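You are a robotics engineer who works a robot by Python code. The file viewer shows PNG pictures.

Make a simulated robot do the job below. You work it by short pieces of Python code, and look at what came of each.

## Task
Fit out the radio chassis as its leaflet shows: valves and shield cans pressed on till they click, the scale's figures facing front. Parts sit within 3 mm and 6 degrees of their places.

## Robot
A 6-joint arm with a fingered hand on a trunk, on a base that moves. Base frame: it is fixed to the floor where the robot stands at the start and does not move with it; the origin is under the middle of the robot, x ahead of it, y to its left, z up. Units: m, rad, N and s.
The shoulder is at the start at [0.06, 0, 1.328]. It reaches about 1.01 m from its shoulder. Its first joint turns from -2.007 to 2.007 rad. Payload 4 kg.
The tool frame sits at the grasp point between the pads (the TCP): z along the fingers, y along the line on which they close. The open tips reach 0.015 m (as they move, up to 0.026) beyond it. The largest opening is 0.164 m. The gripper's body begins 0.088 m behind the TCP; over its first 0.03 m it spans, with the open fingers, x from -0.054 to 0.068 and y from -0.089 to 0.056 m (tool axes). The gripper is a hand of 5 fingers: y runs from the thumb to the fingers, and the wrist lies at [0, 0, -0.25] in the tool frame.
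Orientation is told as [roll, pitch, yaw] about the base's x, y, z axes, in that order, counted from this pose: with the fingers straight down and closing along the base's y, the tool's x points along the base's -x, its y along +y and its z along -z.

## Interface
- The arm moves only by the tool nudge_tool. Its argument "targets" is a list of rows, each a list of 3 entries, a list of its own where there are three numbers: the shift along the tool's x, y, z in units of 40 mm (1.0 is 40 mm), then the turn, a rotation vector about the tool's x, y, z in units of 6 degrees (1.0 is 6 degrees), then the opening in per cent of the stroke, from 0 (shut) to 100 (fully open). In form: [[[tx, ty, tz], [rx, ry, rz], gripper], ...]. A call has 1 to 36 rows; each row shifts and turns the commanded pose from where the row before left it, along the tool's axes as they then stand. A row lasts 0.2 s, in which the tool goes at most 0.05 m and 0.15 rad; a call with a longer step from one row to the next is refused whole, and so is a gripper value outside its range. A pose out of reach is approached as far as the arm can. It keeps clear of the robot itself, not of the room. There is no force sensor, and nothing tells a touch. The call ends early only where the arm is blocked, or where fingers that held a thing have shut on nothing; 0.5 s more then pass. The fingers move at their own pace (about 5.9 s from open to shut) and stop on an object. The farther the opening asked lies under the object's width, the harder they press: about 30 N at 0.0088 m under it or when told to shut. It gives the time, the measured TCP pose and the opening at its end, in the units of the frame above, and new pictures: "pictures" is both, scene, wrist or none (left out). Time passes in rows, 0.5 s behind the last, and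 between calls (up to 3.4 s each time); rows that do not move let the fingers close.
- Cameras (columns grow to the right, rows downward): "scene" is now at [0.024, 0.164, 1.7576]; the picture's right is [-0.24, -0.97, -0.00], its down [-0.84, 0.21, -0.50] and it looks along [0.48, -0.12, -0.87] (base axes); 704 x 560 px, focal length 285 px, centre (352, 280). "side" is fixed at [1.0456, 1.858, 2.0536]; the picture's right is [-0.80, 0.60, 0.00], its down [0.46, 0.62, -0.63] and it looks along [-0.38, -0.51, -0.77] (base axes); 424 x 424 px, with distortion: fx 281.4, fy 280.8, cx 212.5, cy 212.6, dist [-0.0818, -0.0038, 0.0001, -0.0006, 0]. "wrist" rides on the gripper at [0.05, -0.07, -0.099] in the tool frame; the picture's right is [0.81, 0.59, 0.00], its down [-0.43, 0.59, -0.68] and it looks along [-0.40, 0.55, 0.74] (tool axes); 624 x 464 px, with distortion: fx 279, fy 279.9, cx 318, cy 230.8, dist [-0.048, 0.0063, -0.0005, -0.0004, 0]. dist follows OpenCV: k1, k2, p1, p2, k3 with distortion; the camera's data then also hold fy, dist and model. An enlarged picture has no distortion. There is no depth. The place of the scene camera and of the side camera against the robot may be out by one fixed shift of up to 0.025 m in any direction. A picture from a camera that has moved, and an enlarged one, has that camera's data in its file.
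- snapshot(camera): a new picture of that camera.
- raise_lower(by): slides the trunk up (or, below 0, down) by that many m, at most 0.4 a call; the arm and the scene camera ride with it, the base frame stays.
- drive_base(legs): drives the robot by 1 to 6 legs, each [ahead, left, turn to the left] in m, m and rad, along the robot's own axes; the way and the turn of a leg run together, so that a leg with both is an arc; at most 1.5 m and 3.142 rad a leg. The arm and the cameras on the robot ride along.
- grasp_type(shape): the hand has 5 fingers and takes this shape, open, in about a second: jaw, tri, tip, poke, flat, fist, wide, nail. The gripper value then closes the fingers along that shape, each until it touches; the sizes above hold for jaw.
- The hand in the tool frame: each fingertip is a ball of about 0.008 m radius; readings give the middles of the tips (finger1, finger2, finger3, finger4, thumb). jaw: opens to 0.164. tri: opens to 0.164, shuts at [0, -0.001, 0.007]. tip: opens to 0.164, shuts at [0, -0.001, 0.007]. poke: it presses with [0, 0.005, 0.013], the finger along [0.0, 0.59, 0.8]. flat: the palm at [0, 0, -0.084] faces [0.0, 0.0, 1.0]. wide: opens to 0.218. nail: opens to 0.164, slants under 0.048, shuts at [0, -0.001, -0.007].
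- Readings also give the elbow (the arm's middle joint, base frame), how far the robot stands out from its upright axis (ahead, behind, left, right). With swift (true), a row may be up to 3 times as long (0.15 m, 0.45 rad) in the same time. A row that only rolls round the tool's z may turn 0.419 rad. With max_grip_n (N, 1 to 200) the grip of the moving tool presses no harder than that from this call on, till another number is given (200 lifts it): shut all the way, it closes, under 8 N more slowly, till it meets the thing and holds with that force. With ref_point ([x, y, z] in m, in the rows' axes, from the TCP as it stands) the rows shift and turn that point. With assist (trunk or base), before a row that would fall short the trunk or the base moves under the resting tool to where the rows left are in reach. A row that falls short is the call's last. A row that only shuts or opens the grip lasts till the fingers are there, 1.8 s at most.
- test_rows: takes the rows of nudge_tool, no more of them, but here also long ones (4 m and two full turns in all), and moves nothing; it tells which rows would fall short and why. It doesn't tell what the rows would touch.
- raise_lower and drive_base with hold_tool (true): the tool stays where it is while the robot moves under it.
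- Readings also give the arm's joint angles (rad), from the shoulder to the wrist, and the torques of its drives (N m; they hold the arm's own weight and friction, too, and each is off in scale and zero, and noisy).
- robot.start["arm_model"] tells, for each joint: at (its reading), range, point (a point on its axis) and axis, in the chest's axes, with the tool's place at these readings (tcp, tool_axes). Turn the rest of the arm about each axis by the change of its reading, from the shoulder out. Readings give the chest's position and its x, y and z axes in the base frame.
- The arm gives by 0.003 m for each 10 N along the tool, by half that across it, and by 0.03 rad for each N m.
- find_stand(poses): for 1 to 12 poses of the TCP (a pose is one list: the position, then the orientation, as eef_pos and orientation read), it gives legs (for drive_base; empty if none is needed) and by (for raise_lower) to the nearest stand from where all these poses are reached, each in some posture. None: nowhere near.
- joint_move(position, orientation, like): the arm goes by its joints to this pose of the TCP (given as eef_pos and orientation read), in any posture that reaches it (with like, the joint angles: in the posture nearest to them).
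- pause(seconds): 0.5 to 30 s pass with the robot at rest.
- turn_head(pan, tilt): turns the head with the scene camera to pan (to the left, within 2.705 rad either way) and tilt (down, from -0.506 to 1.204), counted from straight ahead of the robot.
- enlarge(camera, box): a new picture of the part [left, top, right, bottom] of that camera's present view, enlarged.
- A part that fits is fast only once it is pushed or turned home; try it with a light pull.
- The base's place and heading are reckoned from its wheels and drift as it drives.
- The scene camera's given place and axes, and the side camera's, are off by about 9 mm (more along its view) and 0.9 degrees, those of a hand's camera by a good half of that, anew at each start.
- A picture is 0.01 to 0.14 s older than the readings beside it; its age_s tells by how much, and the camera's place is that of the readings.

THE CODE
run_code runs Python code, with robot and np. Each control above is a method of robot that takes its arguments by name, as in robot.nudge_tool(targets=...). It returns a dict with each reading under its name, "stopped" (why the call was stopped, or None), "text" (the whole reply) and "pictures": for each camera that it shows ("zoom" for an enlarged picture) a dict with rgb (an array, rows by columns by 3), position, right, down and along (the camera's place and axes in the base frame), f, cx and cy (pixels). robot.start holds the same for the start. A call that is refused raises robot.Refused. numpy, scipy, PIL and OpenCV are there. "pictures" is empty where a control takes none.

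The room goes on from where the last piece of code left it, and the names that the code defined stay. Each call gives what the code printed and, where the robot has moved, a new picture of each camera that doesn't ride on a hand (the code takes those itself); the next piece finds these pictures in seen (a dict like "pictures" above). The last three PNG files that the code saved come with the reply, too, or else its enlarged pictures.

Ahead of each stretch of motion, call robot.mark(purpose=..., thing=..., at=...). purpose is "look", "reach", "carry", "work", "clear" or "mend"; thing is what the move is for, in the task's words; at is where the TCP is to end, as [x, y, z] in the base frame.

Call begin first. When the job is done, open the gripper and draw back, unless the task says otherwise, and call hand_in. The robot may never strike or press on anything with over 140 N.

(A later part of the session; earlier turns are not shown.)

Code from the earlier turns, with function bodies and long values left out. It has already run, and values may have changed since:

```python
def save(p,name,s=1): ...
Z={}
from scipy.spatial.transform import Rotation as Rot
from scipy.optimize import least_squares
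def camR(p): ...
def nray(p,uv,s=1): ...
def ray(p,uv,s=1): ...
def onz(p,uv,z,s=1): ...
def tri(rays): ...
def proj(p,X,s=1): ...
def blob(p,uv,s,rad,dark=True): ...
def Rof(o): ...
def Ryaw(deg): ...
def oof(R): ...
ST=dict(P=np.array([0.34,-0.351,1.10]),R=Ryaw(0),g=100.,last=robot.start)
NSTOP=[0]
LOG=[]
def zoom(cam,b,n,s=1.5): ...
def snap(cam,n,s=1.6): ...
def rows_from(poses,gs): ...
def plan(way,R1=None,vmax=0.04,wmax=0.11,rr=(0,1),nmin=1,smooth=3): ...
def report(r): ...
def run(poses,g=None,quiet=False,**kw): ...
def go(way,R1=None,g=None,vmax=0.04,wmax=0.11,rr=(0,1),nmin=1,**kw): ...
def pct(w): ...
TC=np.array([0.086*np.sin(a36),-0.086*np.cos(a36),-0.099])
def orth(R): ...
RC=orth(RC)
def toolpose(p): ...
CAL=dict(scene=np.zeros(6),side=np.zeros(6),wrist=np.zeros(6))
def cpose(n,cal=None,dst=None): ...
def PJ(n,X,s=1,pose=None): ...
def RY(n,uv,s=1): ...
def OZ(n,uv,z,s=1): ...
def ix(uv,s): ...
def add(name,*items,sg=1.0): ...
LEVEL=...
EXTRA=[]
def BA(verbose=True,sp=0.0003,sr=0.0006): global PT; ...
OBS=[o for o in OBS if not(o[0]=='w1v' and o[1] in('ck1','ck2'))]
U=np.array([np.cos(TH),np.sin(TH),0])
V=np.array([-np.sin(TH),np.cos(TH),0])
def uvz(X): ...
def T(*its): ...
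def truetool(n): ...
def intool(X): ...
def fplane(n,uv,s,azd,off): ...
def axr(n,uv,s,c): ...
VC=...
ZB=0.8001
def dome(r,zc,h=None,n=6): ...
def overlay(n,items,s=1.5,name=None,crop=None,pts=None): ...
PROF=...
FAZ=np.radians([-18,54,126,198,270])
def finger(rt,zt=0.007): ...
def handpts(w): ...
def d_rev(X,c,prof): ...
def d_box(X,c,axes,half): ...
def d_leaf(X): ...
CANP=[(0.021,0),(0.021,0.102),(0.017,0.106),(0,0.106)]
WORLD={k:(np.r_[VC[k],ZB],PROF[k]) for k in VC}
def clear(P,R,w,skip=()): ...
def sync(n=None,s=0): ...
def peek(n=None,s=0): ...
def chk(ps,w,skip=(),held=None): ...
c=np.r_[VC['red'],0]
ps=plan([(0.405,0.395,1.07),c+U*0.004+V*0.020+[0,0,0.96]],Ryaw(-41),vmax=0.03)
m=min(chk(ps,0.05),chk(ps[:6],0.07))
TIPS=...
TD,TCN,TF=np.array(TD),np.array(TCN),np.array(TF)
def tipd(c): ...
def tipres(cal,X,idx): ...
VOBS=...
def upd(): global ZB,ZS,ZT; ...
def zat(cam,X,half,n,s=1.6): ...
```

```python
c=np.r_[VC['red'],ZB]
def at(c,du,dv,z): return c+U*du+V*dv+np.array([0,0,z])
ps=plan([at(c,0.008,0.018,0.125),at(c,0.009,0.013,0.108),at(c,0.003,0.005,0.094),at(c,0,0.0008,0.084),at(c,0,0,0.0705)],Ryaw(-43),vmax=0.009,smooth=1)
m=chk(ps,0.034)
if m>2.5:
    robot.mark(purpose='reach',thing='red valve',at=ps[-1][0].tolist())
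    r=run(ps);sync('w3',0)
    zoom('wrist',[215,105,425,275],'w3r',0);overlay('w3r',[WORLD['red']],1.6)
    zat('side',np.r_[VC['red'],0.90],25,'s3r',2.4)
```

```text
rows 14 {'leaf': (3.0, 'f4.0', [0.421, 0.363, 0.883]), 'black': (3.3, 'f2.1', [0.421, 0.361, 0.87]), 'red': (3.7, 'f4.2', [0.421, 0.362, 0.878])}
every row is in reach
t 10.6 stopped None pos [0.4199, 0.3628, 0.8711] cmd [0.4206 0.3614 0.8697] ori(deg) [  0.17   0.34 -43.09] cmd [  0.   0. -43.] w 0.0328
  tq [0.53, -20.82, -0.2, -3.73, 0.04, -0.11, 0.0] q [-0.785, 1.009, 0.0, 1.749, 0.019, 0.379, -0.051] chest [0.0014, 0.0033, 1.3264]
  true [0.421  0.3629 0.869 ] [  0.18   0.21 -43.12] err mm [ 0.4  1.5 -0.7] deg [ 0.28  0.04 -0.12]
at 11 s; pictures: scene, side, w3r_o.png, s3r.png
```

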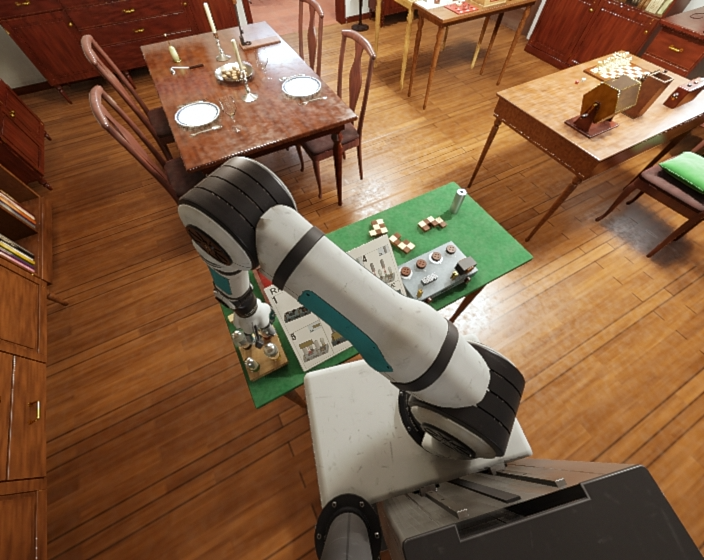

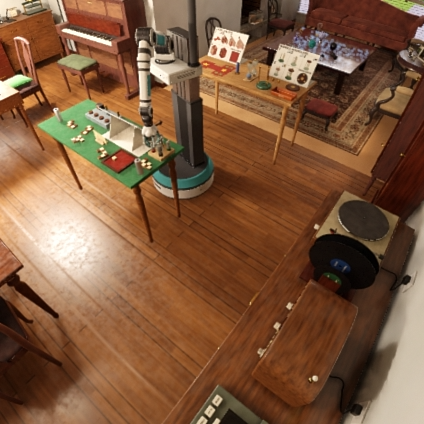

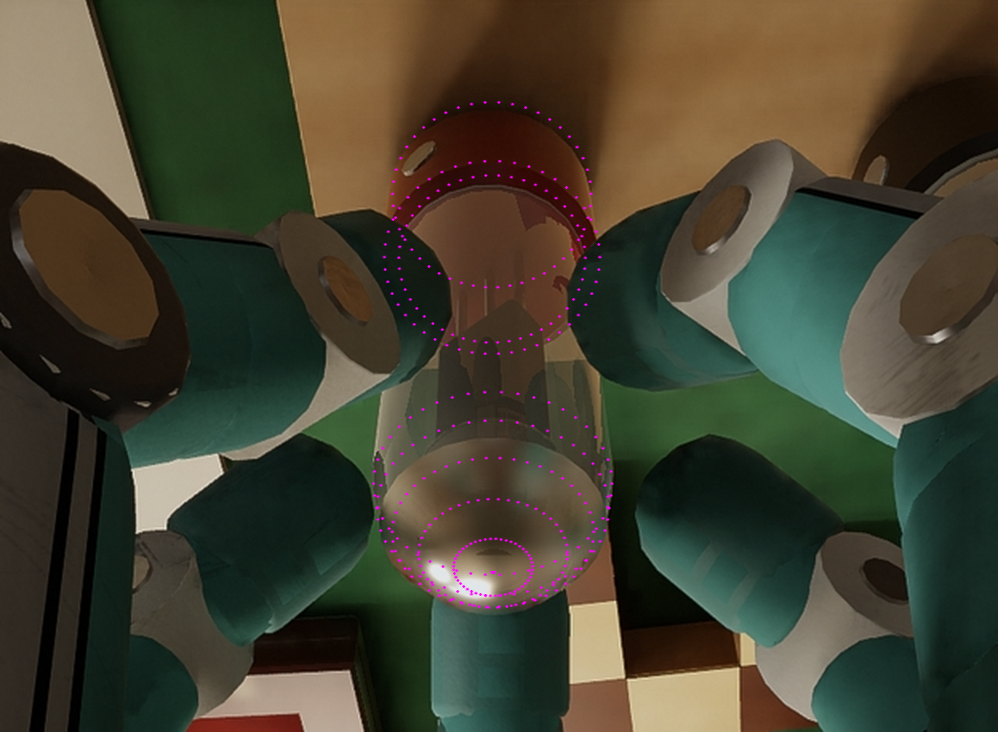

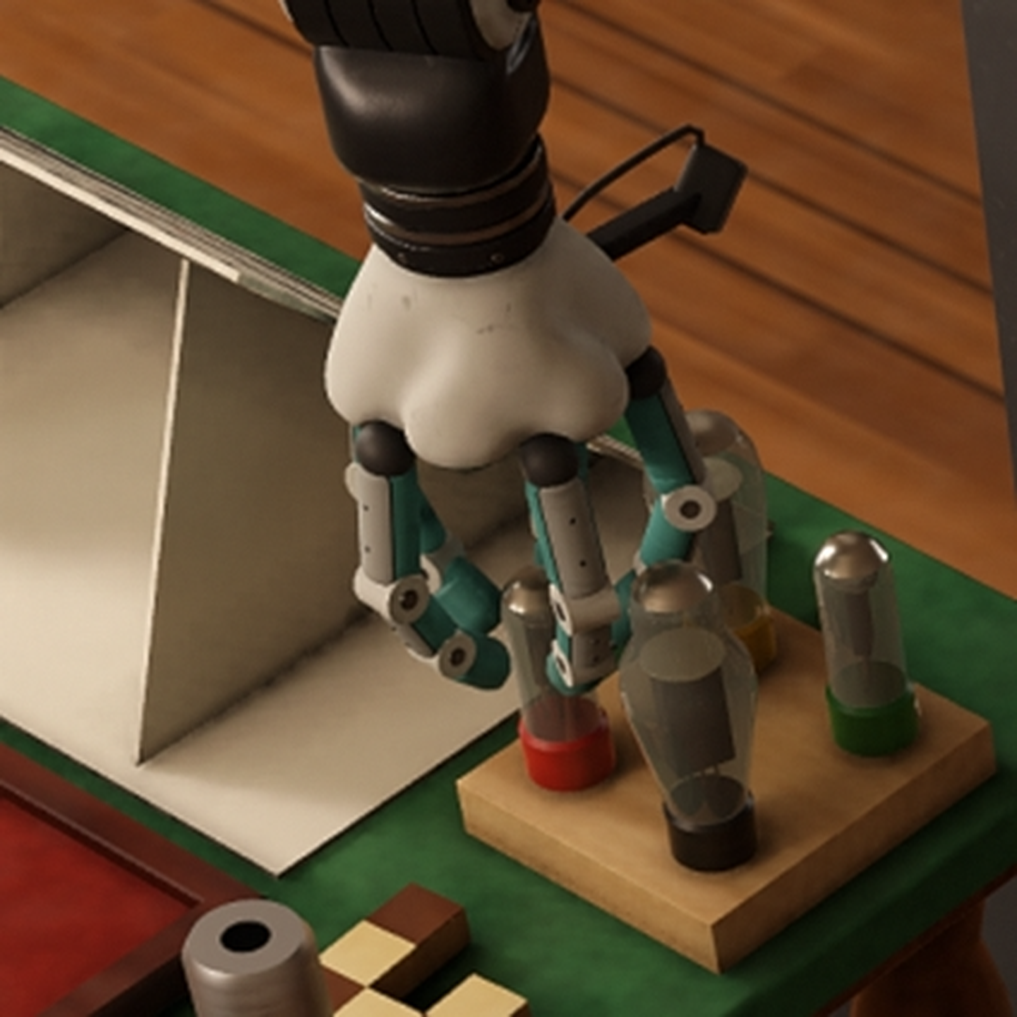

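```python
for k in('ck5','ck1','dotR','dotK'): print(k,PJ('w3r',PT[k],1.6))
add('dotR',('w3r',(419,157),1.6),('w2r',(434,130),1.6));add('dotK',('w3r',(877,170),1.6));add('ck5',('w3r',(626,679),1.6));add('ck1',('w3r',(741,666),1.6))
BA(2);upd();print(ZB,ZS,PT['dotR'],PT['dotK'])
for k in VC:
    X,e=T(*VOBS[k]);VC[k]=X[:2];print(k,X,e);WORLD[k]=(np.r_[VC[k],ZB],PROF[k])
zoom('wrist',[265,115,372,195],'w3b',1.6)
overlay('w3b',[WORLD['red']],1.6)
save(Z['w3'],'w3.png',1.6)
```

```text
ck5 [740.6537 665.0279]
ck1 [854.5992 654.0332]
dotR [417.9234 152.3979]
dotK [879.1811 176.1415]
scene [ 0.0027  0.0073  0.0425  0.0148 -0.0078 -0.0086] +- [0.0018 0.0026 0.0012 0.0028 0.0017 0.0012]
side [ 0.0016 -0.0079  0.0281 -0.0029  0.0045 -0.0039] +- [0.0059 0.0077 0.0089 0.0045 0.0037 0.0024]
wrist [-0.0018  0.0008  0.0014 -0.0016  0.0012 -0.009 ] +- [0.0003 0.0003 0.0007 0.0016 0.0016 0.0017]
c1 22 0.14 []; w0c 21 0.21 []; valv 2 1.33 []; s2 10 0.59 []; w1v 7 0.98 []; canR 1 0.21 []; sc 1 0.59 []; w0 1 1.2 []; v0 11 0.64 []; sv 2 0.44 []; w1a 4 0.55 []; leaf 2 0.54 []; w0l 6 0.4 []; hand_c1 1 0.25 []; lab 1 0.18 []; w0s 1 0.03 []; l2 3 0.16 []; w1b 5 0.38 []; l5 2 0.34 []; w2f 6 0.8 []; w2a 2 1.05 []; w3r 4 37.35 [('ck5', 71.8), ('ck1', 71.5)]; w2r 1 0.74 []; 
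('scene', 0) [-0.      0.      0.     -0.0001 -0.0001 -0.    ]
('scene', 1) [ 0.     -0.      0.      0.0001  0.0001  0.    ]
('wrist', 0) [ 0.0001 -0.0001  0.      0.0001  0.0003  0.0001]
('wrist', 1) [-0.0003  0.0003  0.     -0.0005 -0.0003 -0.0003]
('wrist', 2) [ 0.0001 -0.0001 -0.0002  0.      0.      0.0002]
('wrist', 3) [-0.     -0.0001  0.0002  0.0003 -0.     -0.0001]
0.8003677728920228 0.8373096270864955 [0.4107 0.3491 0.8121] [0.4019 0.4129 0.8094]
red [0.4205 0.361  0.8727] [0.0006, 0.0001, 0.0006]
black [0.4025 0.4285 0.9042] [0.0001, 0.0001]
green [0.3254 0.4076 0.8727] [0.0001, 0.0001]
yellow [0.3442 0.3398 0.8909] [0.0005, 0.0005]
at 11 s; pictures: w3b.png, w3b_o.png, w3.png
```

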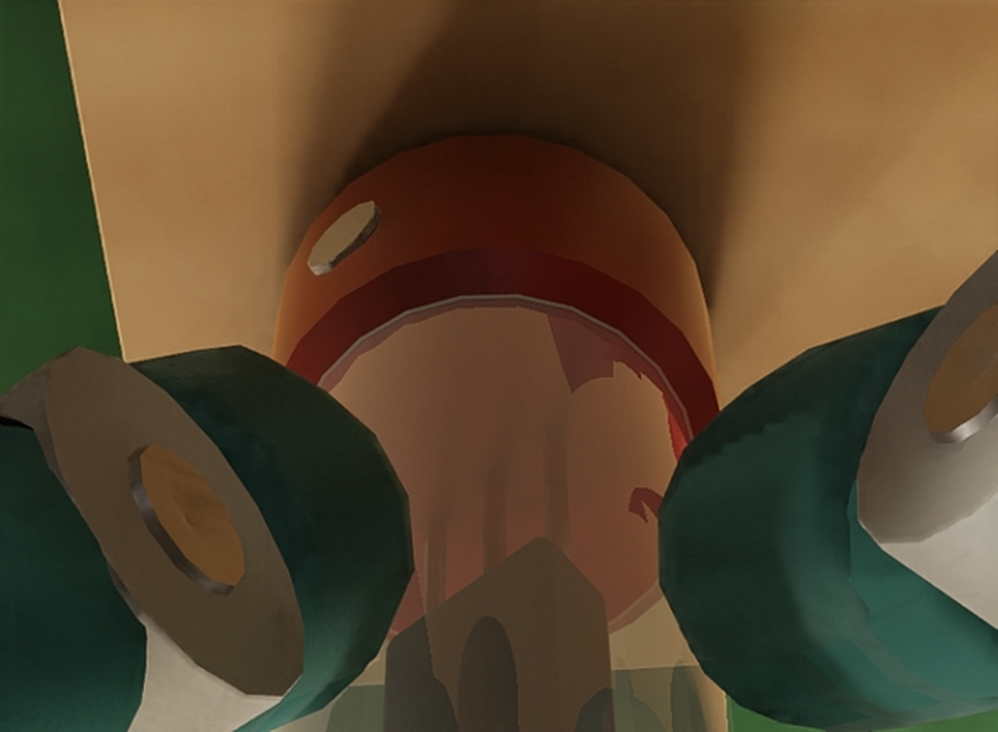

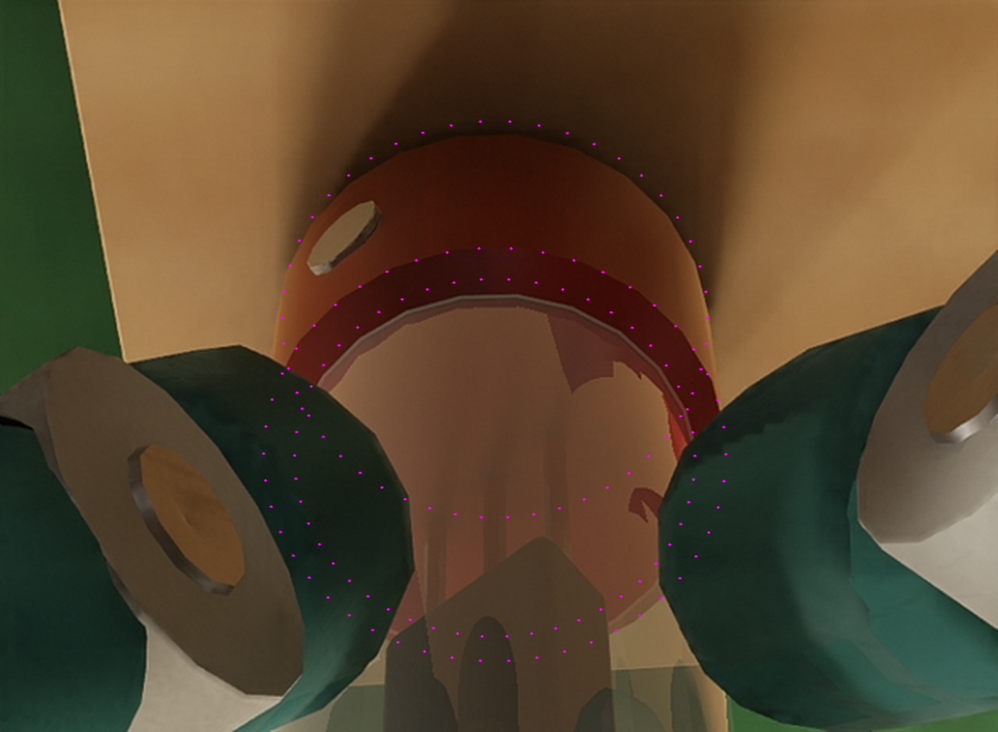

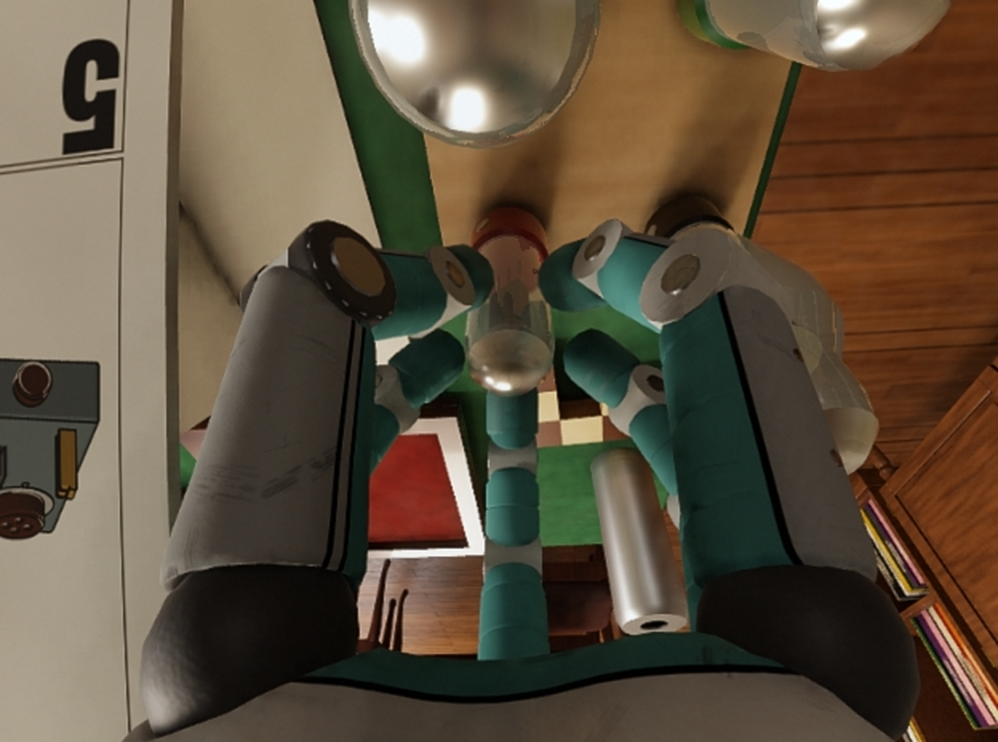

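```python
OBS=[o for o in OBS if not(o[0]=='w3r' and o[1] in('ck1','ck5'))]
add('ck5',('w3r',(741,666),1.6));add('ck8',('w3r',(626,679),1.6),('w2f',(503,311),1.6));LEVEL[-1].append('ck8');add('canL',('w3',(653,624),1.6));add('dotR',('w3b',(341,235),1.6),sg=2)
add('lf6',('w3',(121,156),1.6),('w2',(236,64),1.6),('w1a',(397,441),1.6),('l5',(42,412),1.5))
BA(1);upd();print(ZB,ZS,PT['dotR'],PT['dotK'])
RIM=dict(b=[('w3b',[(493,134),(548,139),(597,158),(640,187),(674,224),(697,266),(440,139),(392,156),(350,183),(288,267)],1.6),('w2r',[(528,78),(570,84),(610,104),(640,130),(663,172),(490,83),(458,97)],1.6),('v0',[(650,305),(680,293),(703,255)],1.5),('sv',[(380,708),(345,701),(415,699)],2.4)],
 t=[('w3b',[(490,249),(545,253),(595,274),(640,300),(682,339),(710,388),(435,253),(385,270),(342,296),(300,343)],1.6),('w2r',[(522,128),(565,135),(605,158),(640,194),(662,240),(668,285),(663,325),(480,133),(440,152),(405,184),(384,225),(378,265)],1.6),('sv',[(314,630),(431,622),(375,661)],2.4)])
def f(x):
    out=[]
    for k,(r_,z_) in dict(b=x[2:4],t=x[4:6]).items():
        for n,uvs,s in RIM[k]:
            for uv in uvs: out.append((np.linalg.norm(OZ(n,uv,z_,s)[:2]-x[:2])-r_)*(1000 if n[0]=='w' else 300))
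    return np.array(out)
s_=least_squares(f,[*VC['red'],0.015,0.801,0.015,0.82]);print(s_.x,s_.fun.round(2))
print(T(*VOBS['red']),truetool('w3b')[0],ST['P'])
d=PT['dotR'][:2]-s_.x[:2];print(np.degrees(np.arctan2(d[1],d[0]))%360,np.linalg.norm(d))
```

```text
scene [ 0.004   0.0067  0.0415  0.014  -0.0086 -0.0083] +- [0.0017 0.0025 0.0012 0.0027 0.0016 0.0012]
side [-0.0013 -0.0022  0.0224 -0.0013  0.0067 -0.0036] +- [0.0059 0.0075 0.0088 0.0044 0.0036 0.0024]
wrist [-0.0018  0.0011  0.0011 -0.      0.001  -0.0081] +- [0.0003 0.0003 0.0007 0.0016 0.0016 0.0016]
c1 22 0.14 []; w0c 21 0.22 []; valv 2 1.26 []; s2 10 0.63 []; w1v 7 0.8 []; canR 1 0.18 []; sc 1 0.86 []; w0 1 1.43 []; v0 11 0.45 []; sv 2 0.43 []; w1a 5 0.71 []; leaf 2 0.51 []; w0l 6 0.43 []; hand_c1 1 0.25 []; lab 1 0.14 []; w0s 1 0.01 []; l2 3 0.15 []; w1b 5 0.37 []; l5 3 0.43 []; w2f 7 0.44 []; w2a 2 0.91 []; w3r 4 0.45 []; w2r 1 0.29 []; w3 2 0.79 []; w3b 1 0.6 []; w2 1 1.21 []; 
0.7990117365779724 0.8370034682362824 [0.4101 0.3491 0.8127] [0.4017 0.4133 0.8087]
[0.4211 0.3611 0.0155 0.8021 0.0153 0.8191] [-0.23 -0.11 -0.17 -0.18 -0.16 -0.13 -0.16 -0.16 -0.17 -0.13  0.12  0.22  0.24  0.37  0.12  0.14  0.16  0.17  0.26  0.03  0.12 -0.16  0.28 -0.23
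 -0.14 -0.44 -0.39 -0.26 -0.23 -0.07 -0.06 -0.06 -0.24  0.29  0.46  0.32  0.26  0.11 -0.08 -0.13  0.19  0.06  0.13  0.15  0.09 -0.02  0.47  0.54]
(array([0.4207, 0.3614, 0.8715]), [0.0005, 0.0001, 0.0005]) [0.4208 0.3628 0.8691] [0.421  0.3629 0.869 ]
227.49439914957978 0.016289449722256134
at 11 s; pictures: none, as the robot has not moved
```

```python
VC['red']=np.array([0.4209,0.3612]);WORLD['red']=(np.r_[VC['red'],ZB],PROF['red'])
def tips(r):
    t=np.array(r['fingertips']);print('  tips r',(np.hypot(t[:,0],t[:,1])*1000).round(1),'z',(t[:,2]*1000).round(1))
Pg=np.r_[VC['red'],0.869]
robot.mark(purpose='reach',thing='red valve',at=Pg.tolist())
r=run([(Pg,Ryaw(-43))]*2,[ST['g'],0.],max_grip_n=20);tips(r);peek('w4')
zoom('wrist',[215,105,425,275],'w4r',0);overlay('w4r',[WORLD['red']],1.6)
zoom('wrist',[265,115,372,195],'w4b',0);overlay('w4b',[WORLD['red']],1.6,pts=[PT['dotR']])
```

```text
t 12.1 stopped None pos [0.4187, 0.3617, 0.8706] cmd [0.4209 0.3612 0.869 ] ori(deg) [ -0.29   0.11 -43.03] cmd [  0.   0. -43.] w 0.0206
  tq [-0.14, -21.59, -0.41, -4.17, 0.02, -0.12, 0.03] q [-0.787, 1.011, 0.0, 1.744, 0.007, 0.389, -0.038] chest [0.0014, 0.0033, 1.3263]
  tips r [16.9 17.3 17.7 17.3 17.3] z [5.7 6.3 6.4 5.5 6.4]
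  true [0.4205 0.3609 0.8704] [ -0.39   0.04 -43.17] err mm [-0.4 -0.3  1.4] deg [-0.26  0.3  -0.17]
at 12 s; pictures: scene, side, w4r_o.png, w4b_o.png
```

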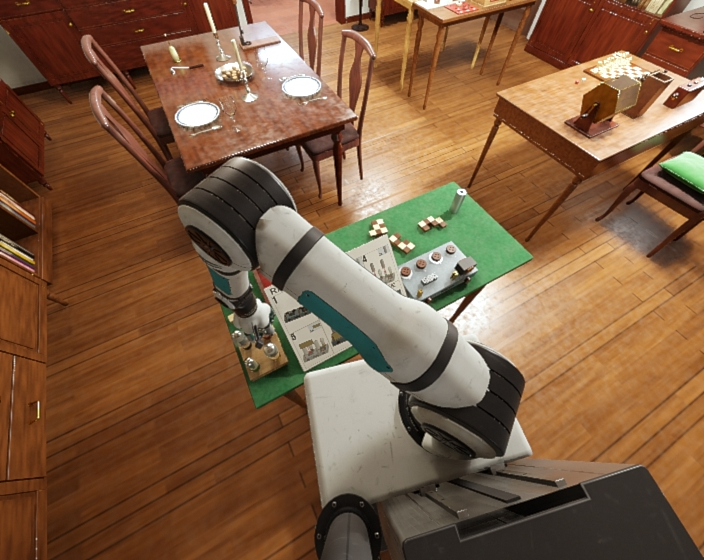

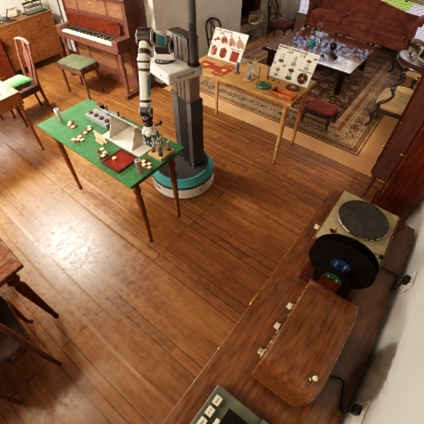

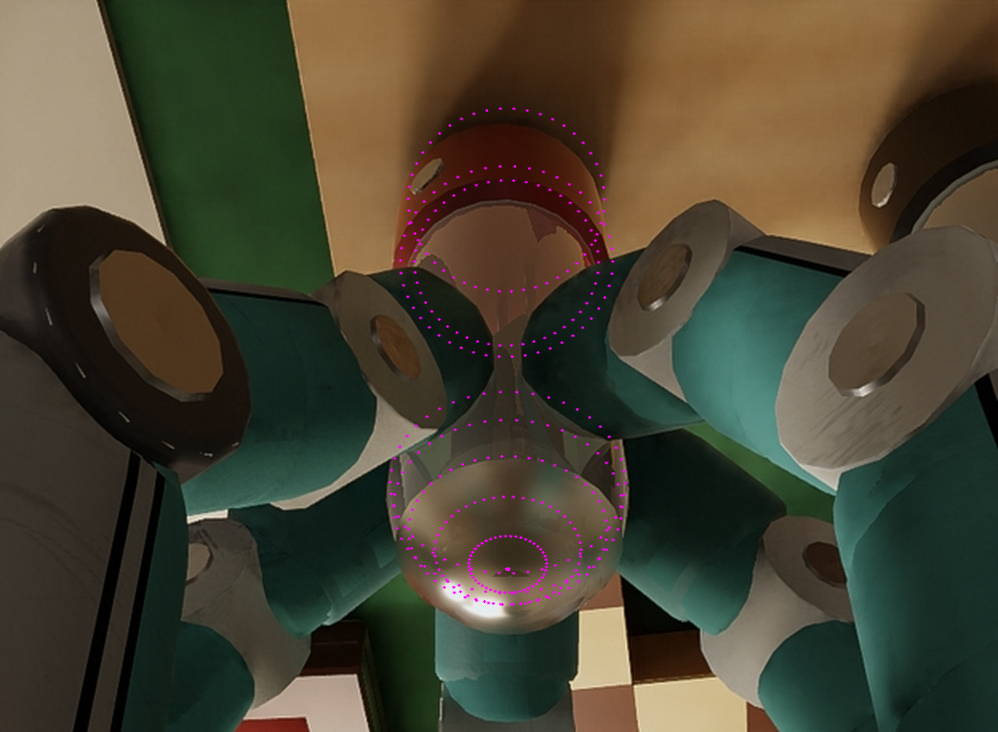

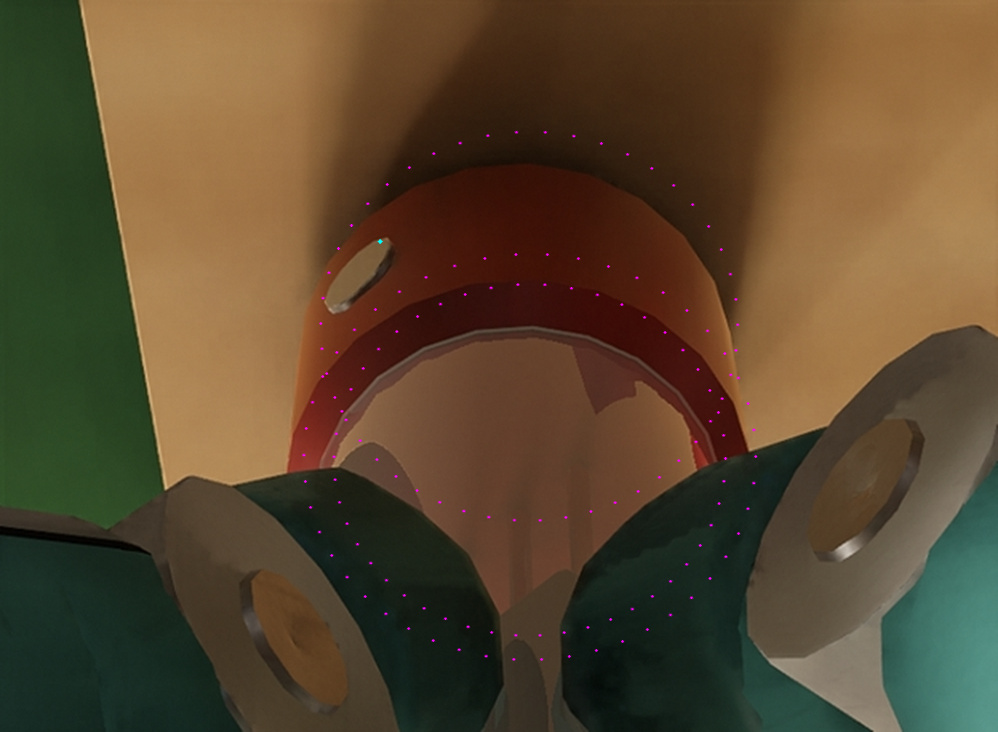

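```python
for k in('ck8','dotK'): print(k,PJ('w4r',PT[k],1.6))
print(PJ('w4',PT['canL'],1.6),PJ('w4',PT['lf6'],1.6))
save(Z['w4'],'w4.png',1.6)
zoom('side',[140,125,178,165],'sv4',2.4)
print(r['text'])
```

```text
ck8 [636.6472 681.0616]
dotK [890.5183 177.4969]
[656.9516 626.1826] [137.8161 154.7193]
time: 12.1
eef_pos: [0.4187, 0.3617, 0.8706]
orientation: [-0.005, 0.002, -0.751]
grip_width: 0.0206
shape: jaw
fingertips: [[0.0158, -0.0061, 0.0057], [0.0105, 0.0138, 0.0063], [-0.0102, 0.0145, 0.0064], [-0.0165, -0.0053, 0.0055], [-0.0007, -0.0173, 0.0064]]
joint angles: [-0.787, 1.011, 0.0, 1.744, 0.007, 0.389, -0.038]
joint torques: [-0.14, -21.59, -0.41, -4.17, 0.02, -0.12, 0.03]
elbow: [0.2848, 0.227, 1.4803]
joints allow a turn about the tool's z of: [2.967, -2.967]
trunk travel left (down, up): [-0.856, 0.134]
robot x, y, heading: [0.0002, 0.0026, 0.003]
stands out: [0.481, 0.308, 0.424, 0.308]
chest position: [0.0014, 0.0033, 1.3263]
chest axes: [[1.0, 0.0, -0.0013], [0.0, 1.0, -0.0025], [0.0013, 0.0025, 1.0]]
head pan, tilt: [-0.244, 1.049]
at 12 s; pictures: w4.png, sv4.png
```

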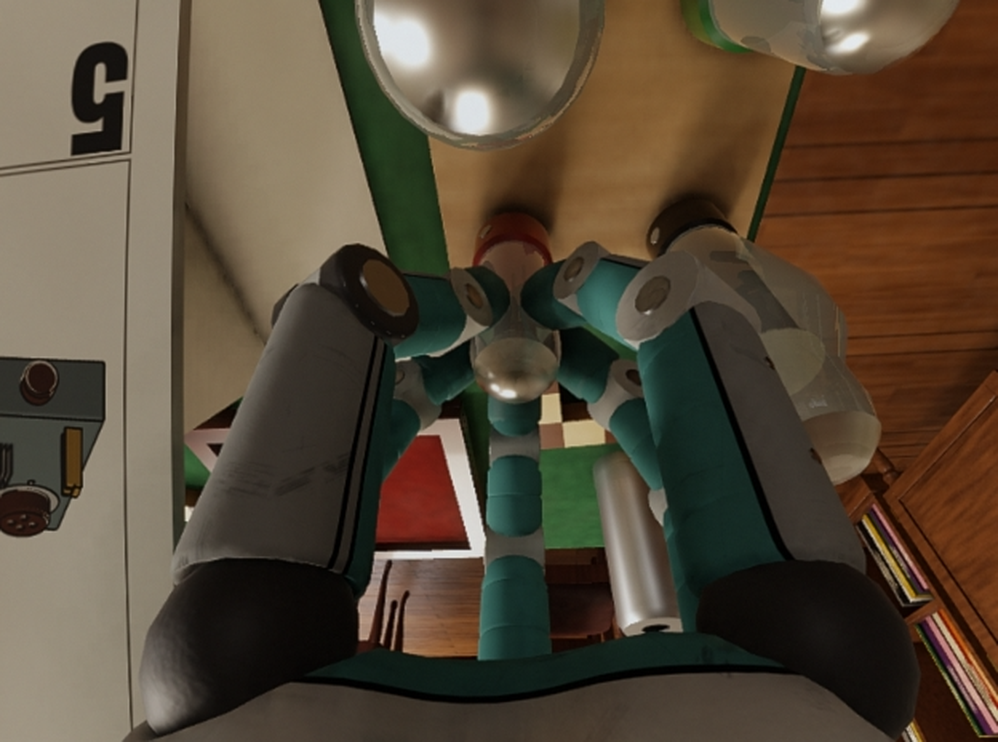

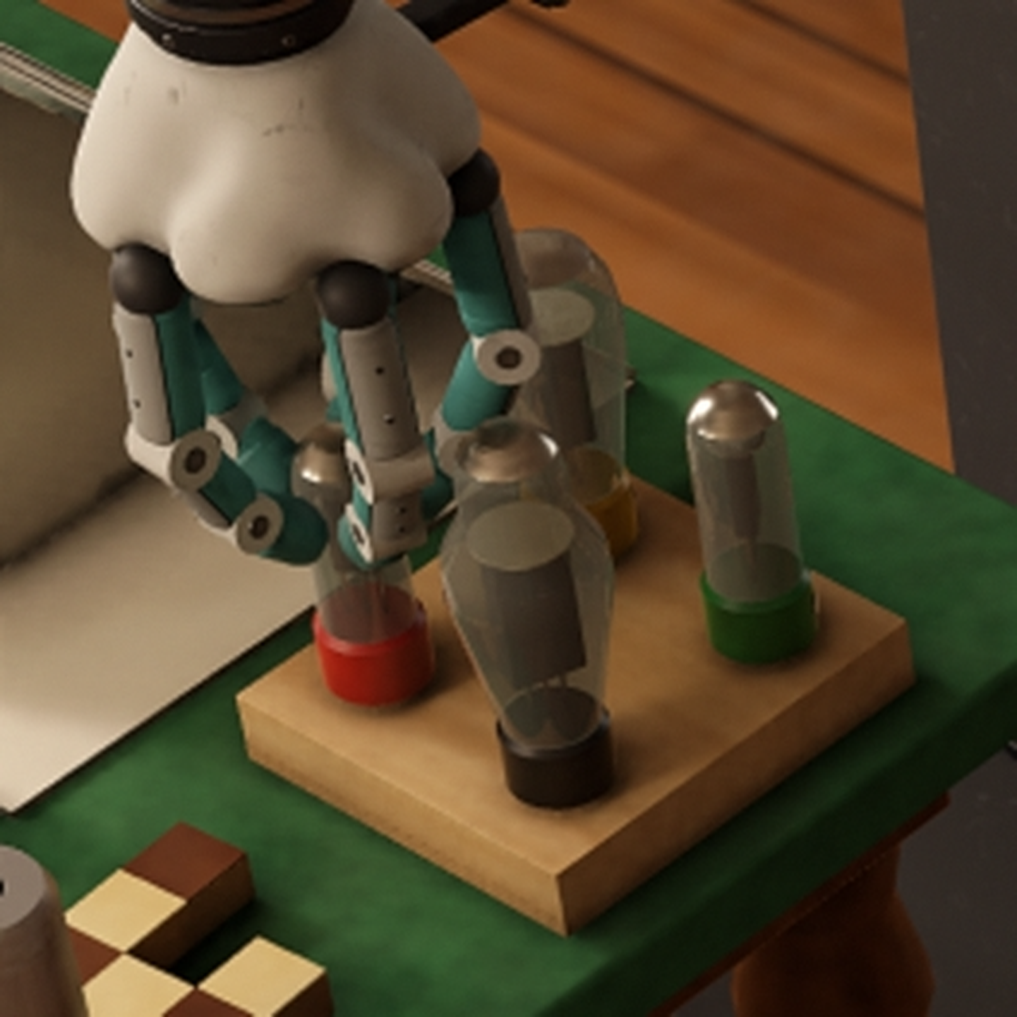

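```python
add('ck8',('w4r',(629,686),1.6));add('dotK',('w4r',(884,184),1.6));add('dotR',('w4b',(358,273),1.6),sg=4);add('lf6',('w4',(129,157),1.6));add('canL',('w4',(655,628),1.6))
BA(2,sp=0.0009,sr=0.002);upd();print(ZB,ZS,PT['dotR'],PT['sc0'])
s_=least_squares(f,[*VC['red'],0.015,0.801,0.015,0.82]);print(s_.x,s_.fun.round(2))
for n in['w0','w1','w2','w3','w4']:
    P,R=truetool(n);print(n,P,np.degrees(oof(R)).round(2))
d=PT['dotR'][:2]-s_.x[:2];print(np.degrees(np.arctan2(d[1],d[0]))%360,np.linalg.norm(d))
for k in VC:
    X,e=T(*VOBS[k]);VC[k]=X[:2];print(k,X,e);WORLD[k]=(np.r_[VC[k],ZB],PROF[k])
P,R=truetool('w4');ST['P'],ST['R']=P,R
c=P.copy()
ps=plan([at(c,0,0,0.017),at(c,0.002,0.006,0.026),at(c,0.008,0.016,0.045),at(c,0.002,0.022,0.09)],vmax=0.009,smooth=1)
m=chk(ps,0.021,['red'],held=(0.08,0.016))
```

```text
scene [ 0.004   0.005   0.0412  0.0121 -0.008  -0.0066] +- [0.0026 0.0032 0.0019 0.0036 0.0028 0.0025]
side [-0.0052 -0.0007  0.0227 -0.0011  0.0081 -0.002 ] +- [0.0067 0.008  0.0092 0.0046 0.0039 0.0027]
wrist [-0.0019  0.0012  0.0013  0.0006  0.0017 -0.0061] +- [0.0004 0.0004 0.0007 0.0025 0.0023 0.0022]
c1 22 0.12 []; w0c 21 0.19 []; valv 2 1.13 []; s2 10 0.58 []; w1v 7 0.87 []; canR 1 0.28 []; sc 1 0.96 []; w0 1 1.02 []; v0 11 0.45 []; sv 2 0.5 []; w1a 5 0.72 []; leaf 2 0.42 []; w0l 6 0.33 []; hand_c1 1 0.06 []; lab 1 0.11 []; w0s 1 0.02 []; l2 3 0.24 []; w1b 5 0.2 []; l5 3 0.51 []; w2f 7 0.35 []; w2a 2 0.87 []; w3r 4 0.61 []; w2r 1 0.42 []; w3 2 0.74 []; w3b 1 0.57 []; w2 1 0.99 []; w4r 2 0.46 []; w4b 1 2.88 []; w4 2 0.36 []; 
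('scene', 0) [-0.      0.0001  0.0001  0.     -0.0004 -0.0003]
('scene', 1) [ 0.     -0.0001  0.      0.0003  0.0002  0.0001]
('wrist', 0) [-0.     -0.0004  0.0001  0.0006  0.0001  0.0005]
('wrist', 1) [-0.0009  0.0004  0.0002 -0.001  -0.0012 -0.0007]
('wrist', 2) [-0.      0.     -0.0004 -0.0002 -0.     -0.0004]
('wrist', 3) [-0.0001  0.0003 -0.0006  0.0003 -0.0008  0.0011]
('wrist', 4) [ 0.0008 -0.0006  0.0003  0.0008  0.0013 -0.0003]
0.7986097701310291 0.8363354779896791 [0.4101 0.3491 0.8133] [ 0.5387 -0.1606  0.8361]
[0.4215 0.3611 0.0155 0.8017 0.0154 0.8188] [-0.26 -0.14 -0.19 -0.18 -0.15 -0.11 -0.19 -0.2  -0.21 -0.17  0.17  0.27  0.28  0.4   0.13  0.19  0.2   0.13  0.19 -0.05  0.17 -0.11  0.29 -0.28
 -0.19 -0.48 -0.43 -0.28 -0.23 -0.11 -0.09 -0.09 -0.26  0.35  0.51  0.36  0.28  0.1  -0.11 -0.18  0.26  0.12  0.17  0.17  0.09  0.    0.43  0.61]
w0 [ 0.3403 -0.3513  1.0988] [ 0.04  0.11 -0.09]
w1 [0.3898 0.2198 1.0733] [-0.02 -0.13 -9.19]
w2 [0.4137 0.3843 0.9606] [ -0.08  -0.2  -40.62]
w3 [0.4208 0.3627 0.8697] [  0.17   0.23 -43.2 ]
w4 [0.4199 0.3618 0.8697] [ -0.4    0.1  -43.11]
226.53874600600832 0.016567404161874997
red [0.4214 0.3616 0.8711] [0.0005, 0.0, 0.0005]
black [0.4036 0.4292 0.9026] [0.0001, 0.0001]
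green [0.3261 0.4084 0.8712] [0.0001, 0.0001]
yellow [0.3447 0.3403 0.8894] [0.0004, 0.0004]
rows 14 {'leaf': (4.4, 'f4.0', [0.42, 0.362, 0.883]), 'black': (4.5, 'f2.0', [0.42, 0.362, 0.87]), 'held-leaf': (57.3, '', [0.42, 0.365, 0.891]), 'held-black': (10.1, '', [0.418, 0.383, 0.949])}
every row is in reach
at 12 s; pictures: scene, side
```

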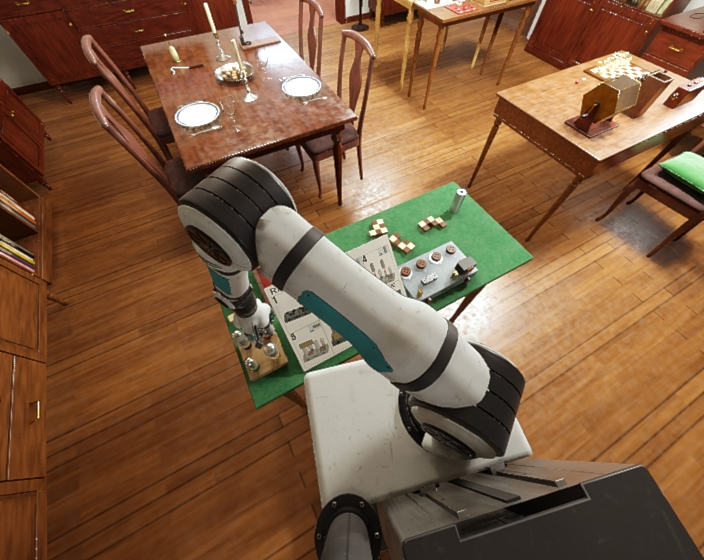

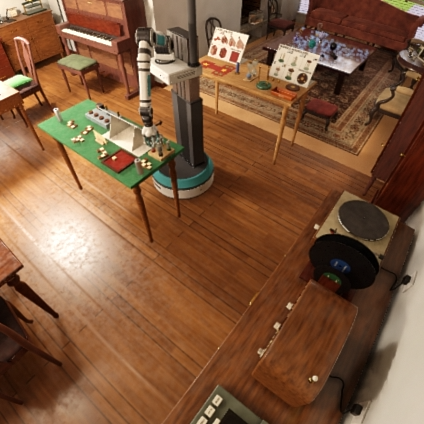

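```python
robot.mark(purpose='carry',thing='red valve',at=[0.539,-0.160,0.907])
r=run(ps);tips(r);peek('w5')
zoom('wrist',[265,115,372,195],'w5b',1.6)
zoom('wrist',[215,105,425,275],'w5r',1.6)
zoom('side',[138,118,176,158],'sv5',2.4)
```

```text
t 15.2 stopped None pos [0.4153, 0.3826, 0.9621] cmd [0.4161 0.3836 0.9597] ori(deg) [ -0.29   0.11 -43.03] cmd [ -0.4    0.1  -43.11] w 0.0206
  tq [0.02, -20.01, -0.33, -5.81, 0.01, 0.09, 0.09] q [-0.82, 0.812, 0.0, 1.801, 0.005, 0.531, -0.003] chest [0.0012, 0.0032, 1.3264]
  tips r [16.7 17.3 17.7 17.3 17.3] z [6.1 6.3 6.4 5.5 6.4]
  true [0.4165 0.3813 0.9598] [ -0.32   0.15 -43.1 ] err mm [ 0.4 -2.2  0.1] deg [ 0.09 -0.02  0.01]
at 15 s; pictures: scene, side, w5b.png, w5r.png, sv5.png
```

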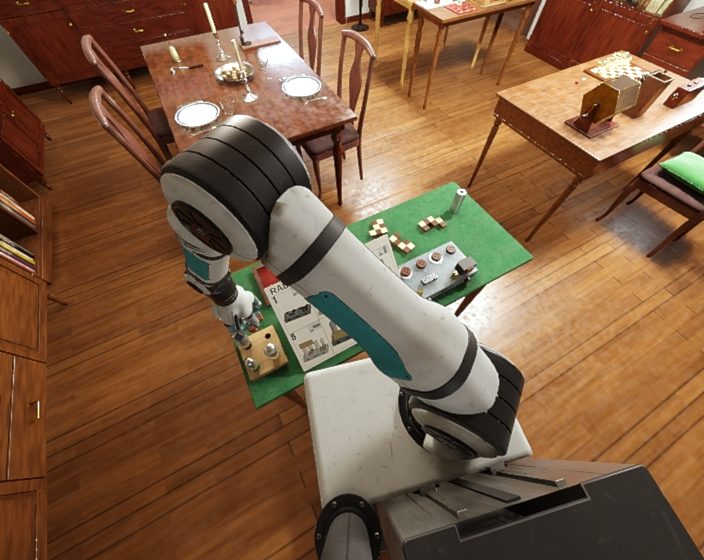

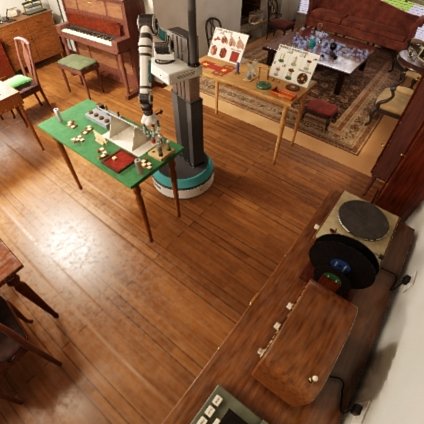

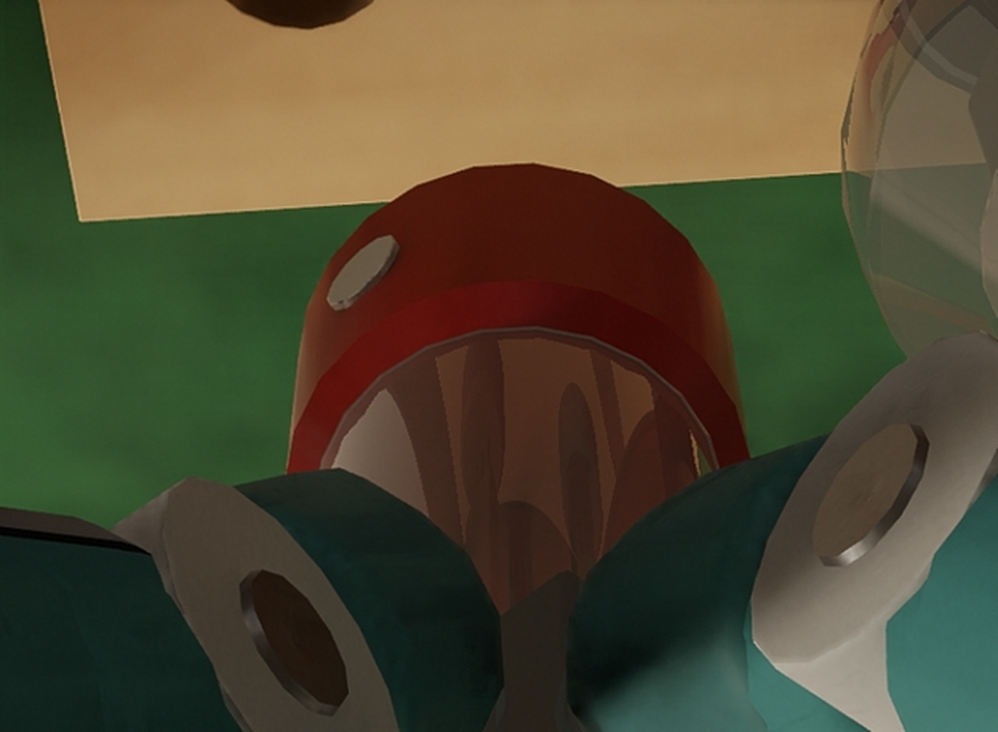

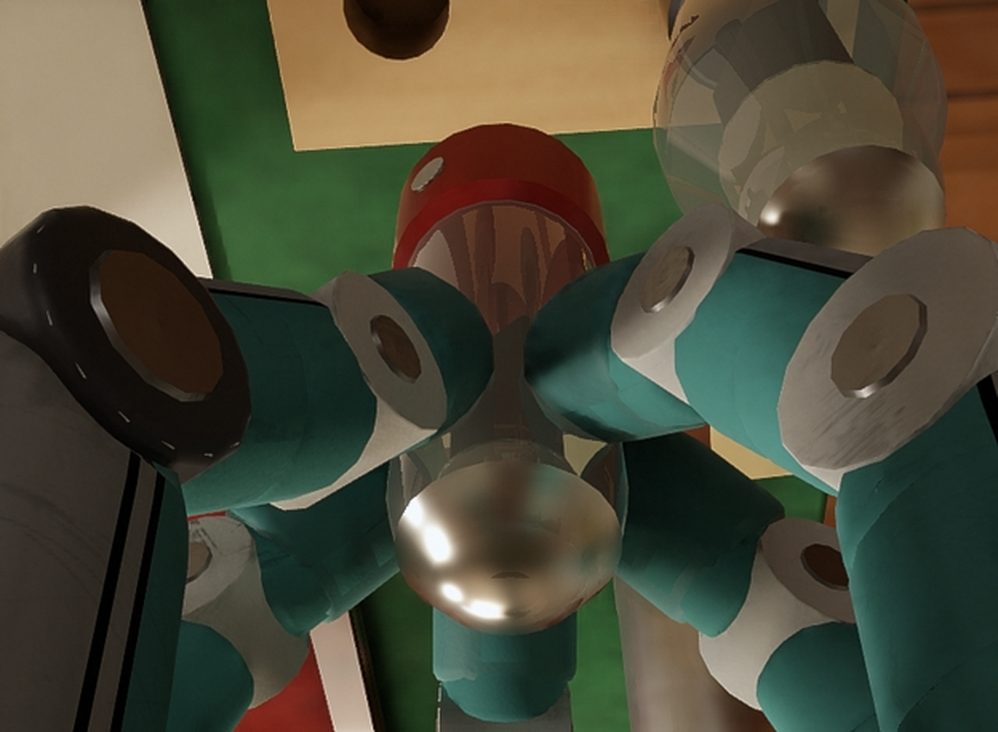

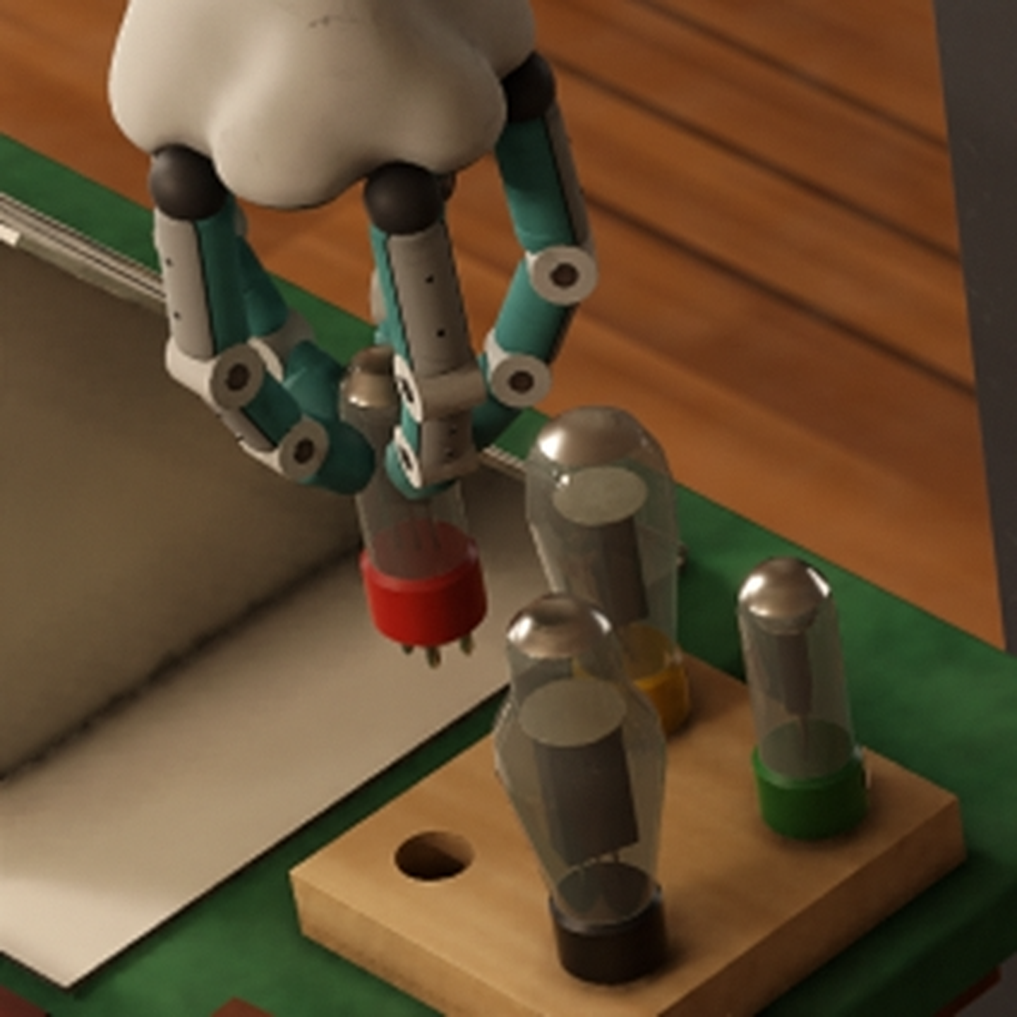

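```python
zoom('wrist',[200,0,460,195],'w5a',0);zoom('scene',[222,315,292,385],'v5',0)
del WORLD['red']
S0=PT['sc0'].copy()
ps=plan([(0.405,0.385,1.09),(0.50,-0.17,1.09),(S0[0],S0[1],0.99)],Ryaw(-75.4),vmax=0.04,rr=(0.12,0.85))
m=chk(ps,0.021,held=(0.085,0.016))
if m>8:
    r=run(ps);tips(r);peek('w6',1.6)
    zoom('wrist',[190,20,440,210],'w6a',1.6)
    zoom('wrist',[0,0,300,225],'w6c',1.6)
    zoom('wrist',[265,115,372,195],'w6b',0)
```

```text
rows 22 {'leaf': (32.5, 'f4.0', [0.416, 0.384, 0.962]), 'held-leaf': (31.3, '', [0.418, 0.315, 1.074]), 'held-black': (10.8, '', [0.416, 0.384, 0.962])}
every row is in reach
t 20.8 stopped None pos [0.5389, -0.1611, 0.9905] cmd [ 0.5387 -0.1606  0.99  ] ori(deg) [  0.4    0.29 -75.17] cmd [  0.    0.  -75.4] w 0.0206
  tq [0.26, -19.73, 0.16, -5.54, 0.05, 0.01, 0.03] q [0.33, 0.719, 0.0, 1.881, 0.014, 0.538, -0.599] chest [0.0028, -0.0001, 1.3267]
  tips r [16.7 17.3 17.7 17.3 17.3] z [6.1 6.3 6.4 5.5 6.4]
  true [ 0.5408 -0.1614  0.9884] [  0.28   0.16 -75.21] err mm [ 2.1 -0.8 -1.6] deg [ 0.23 -0.23  0.19]
at 21 s; pictures: scene, side, w6.png, w6a.png, w6c.png
```

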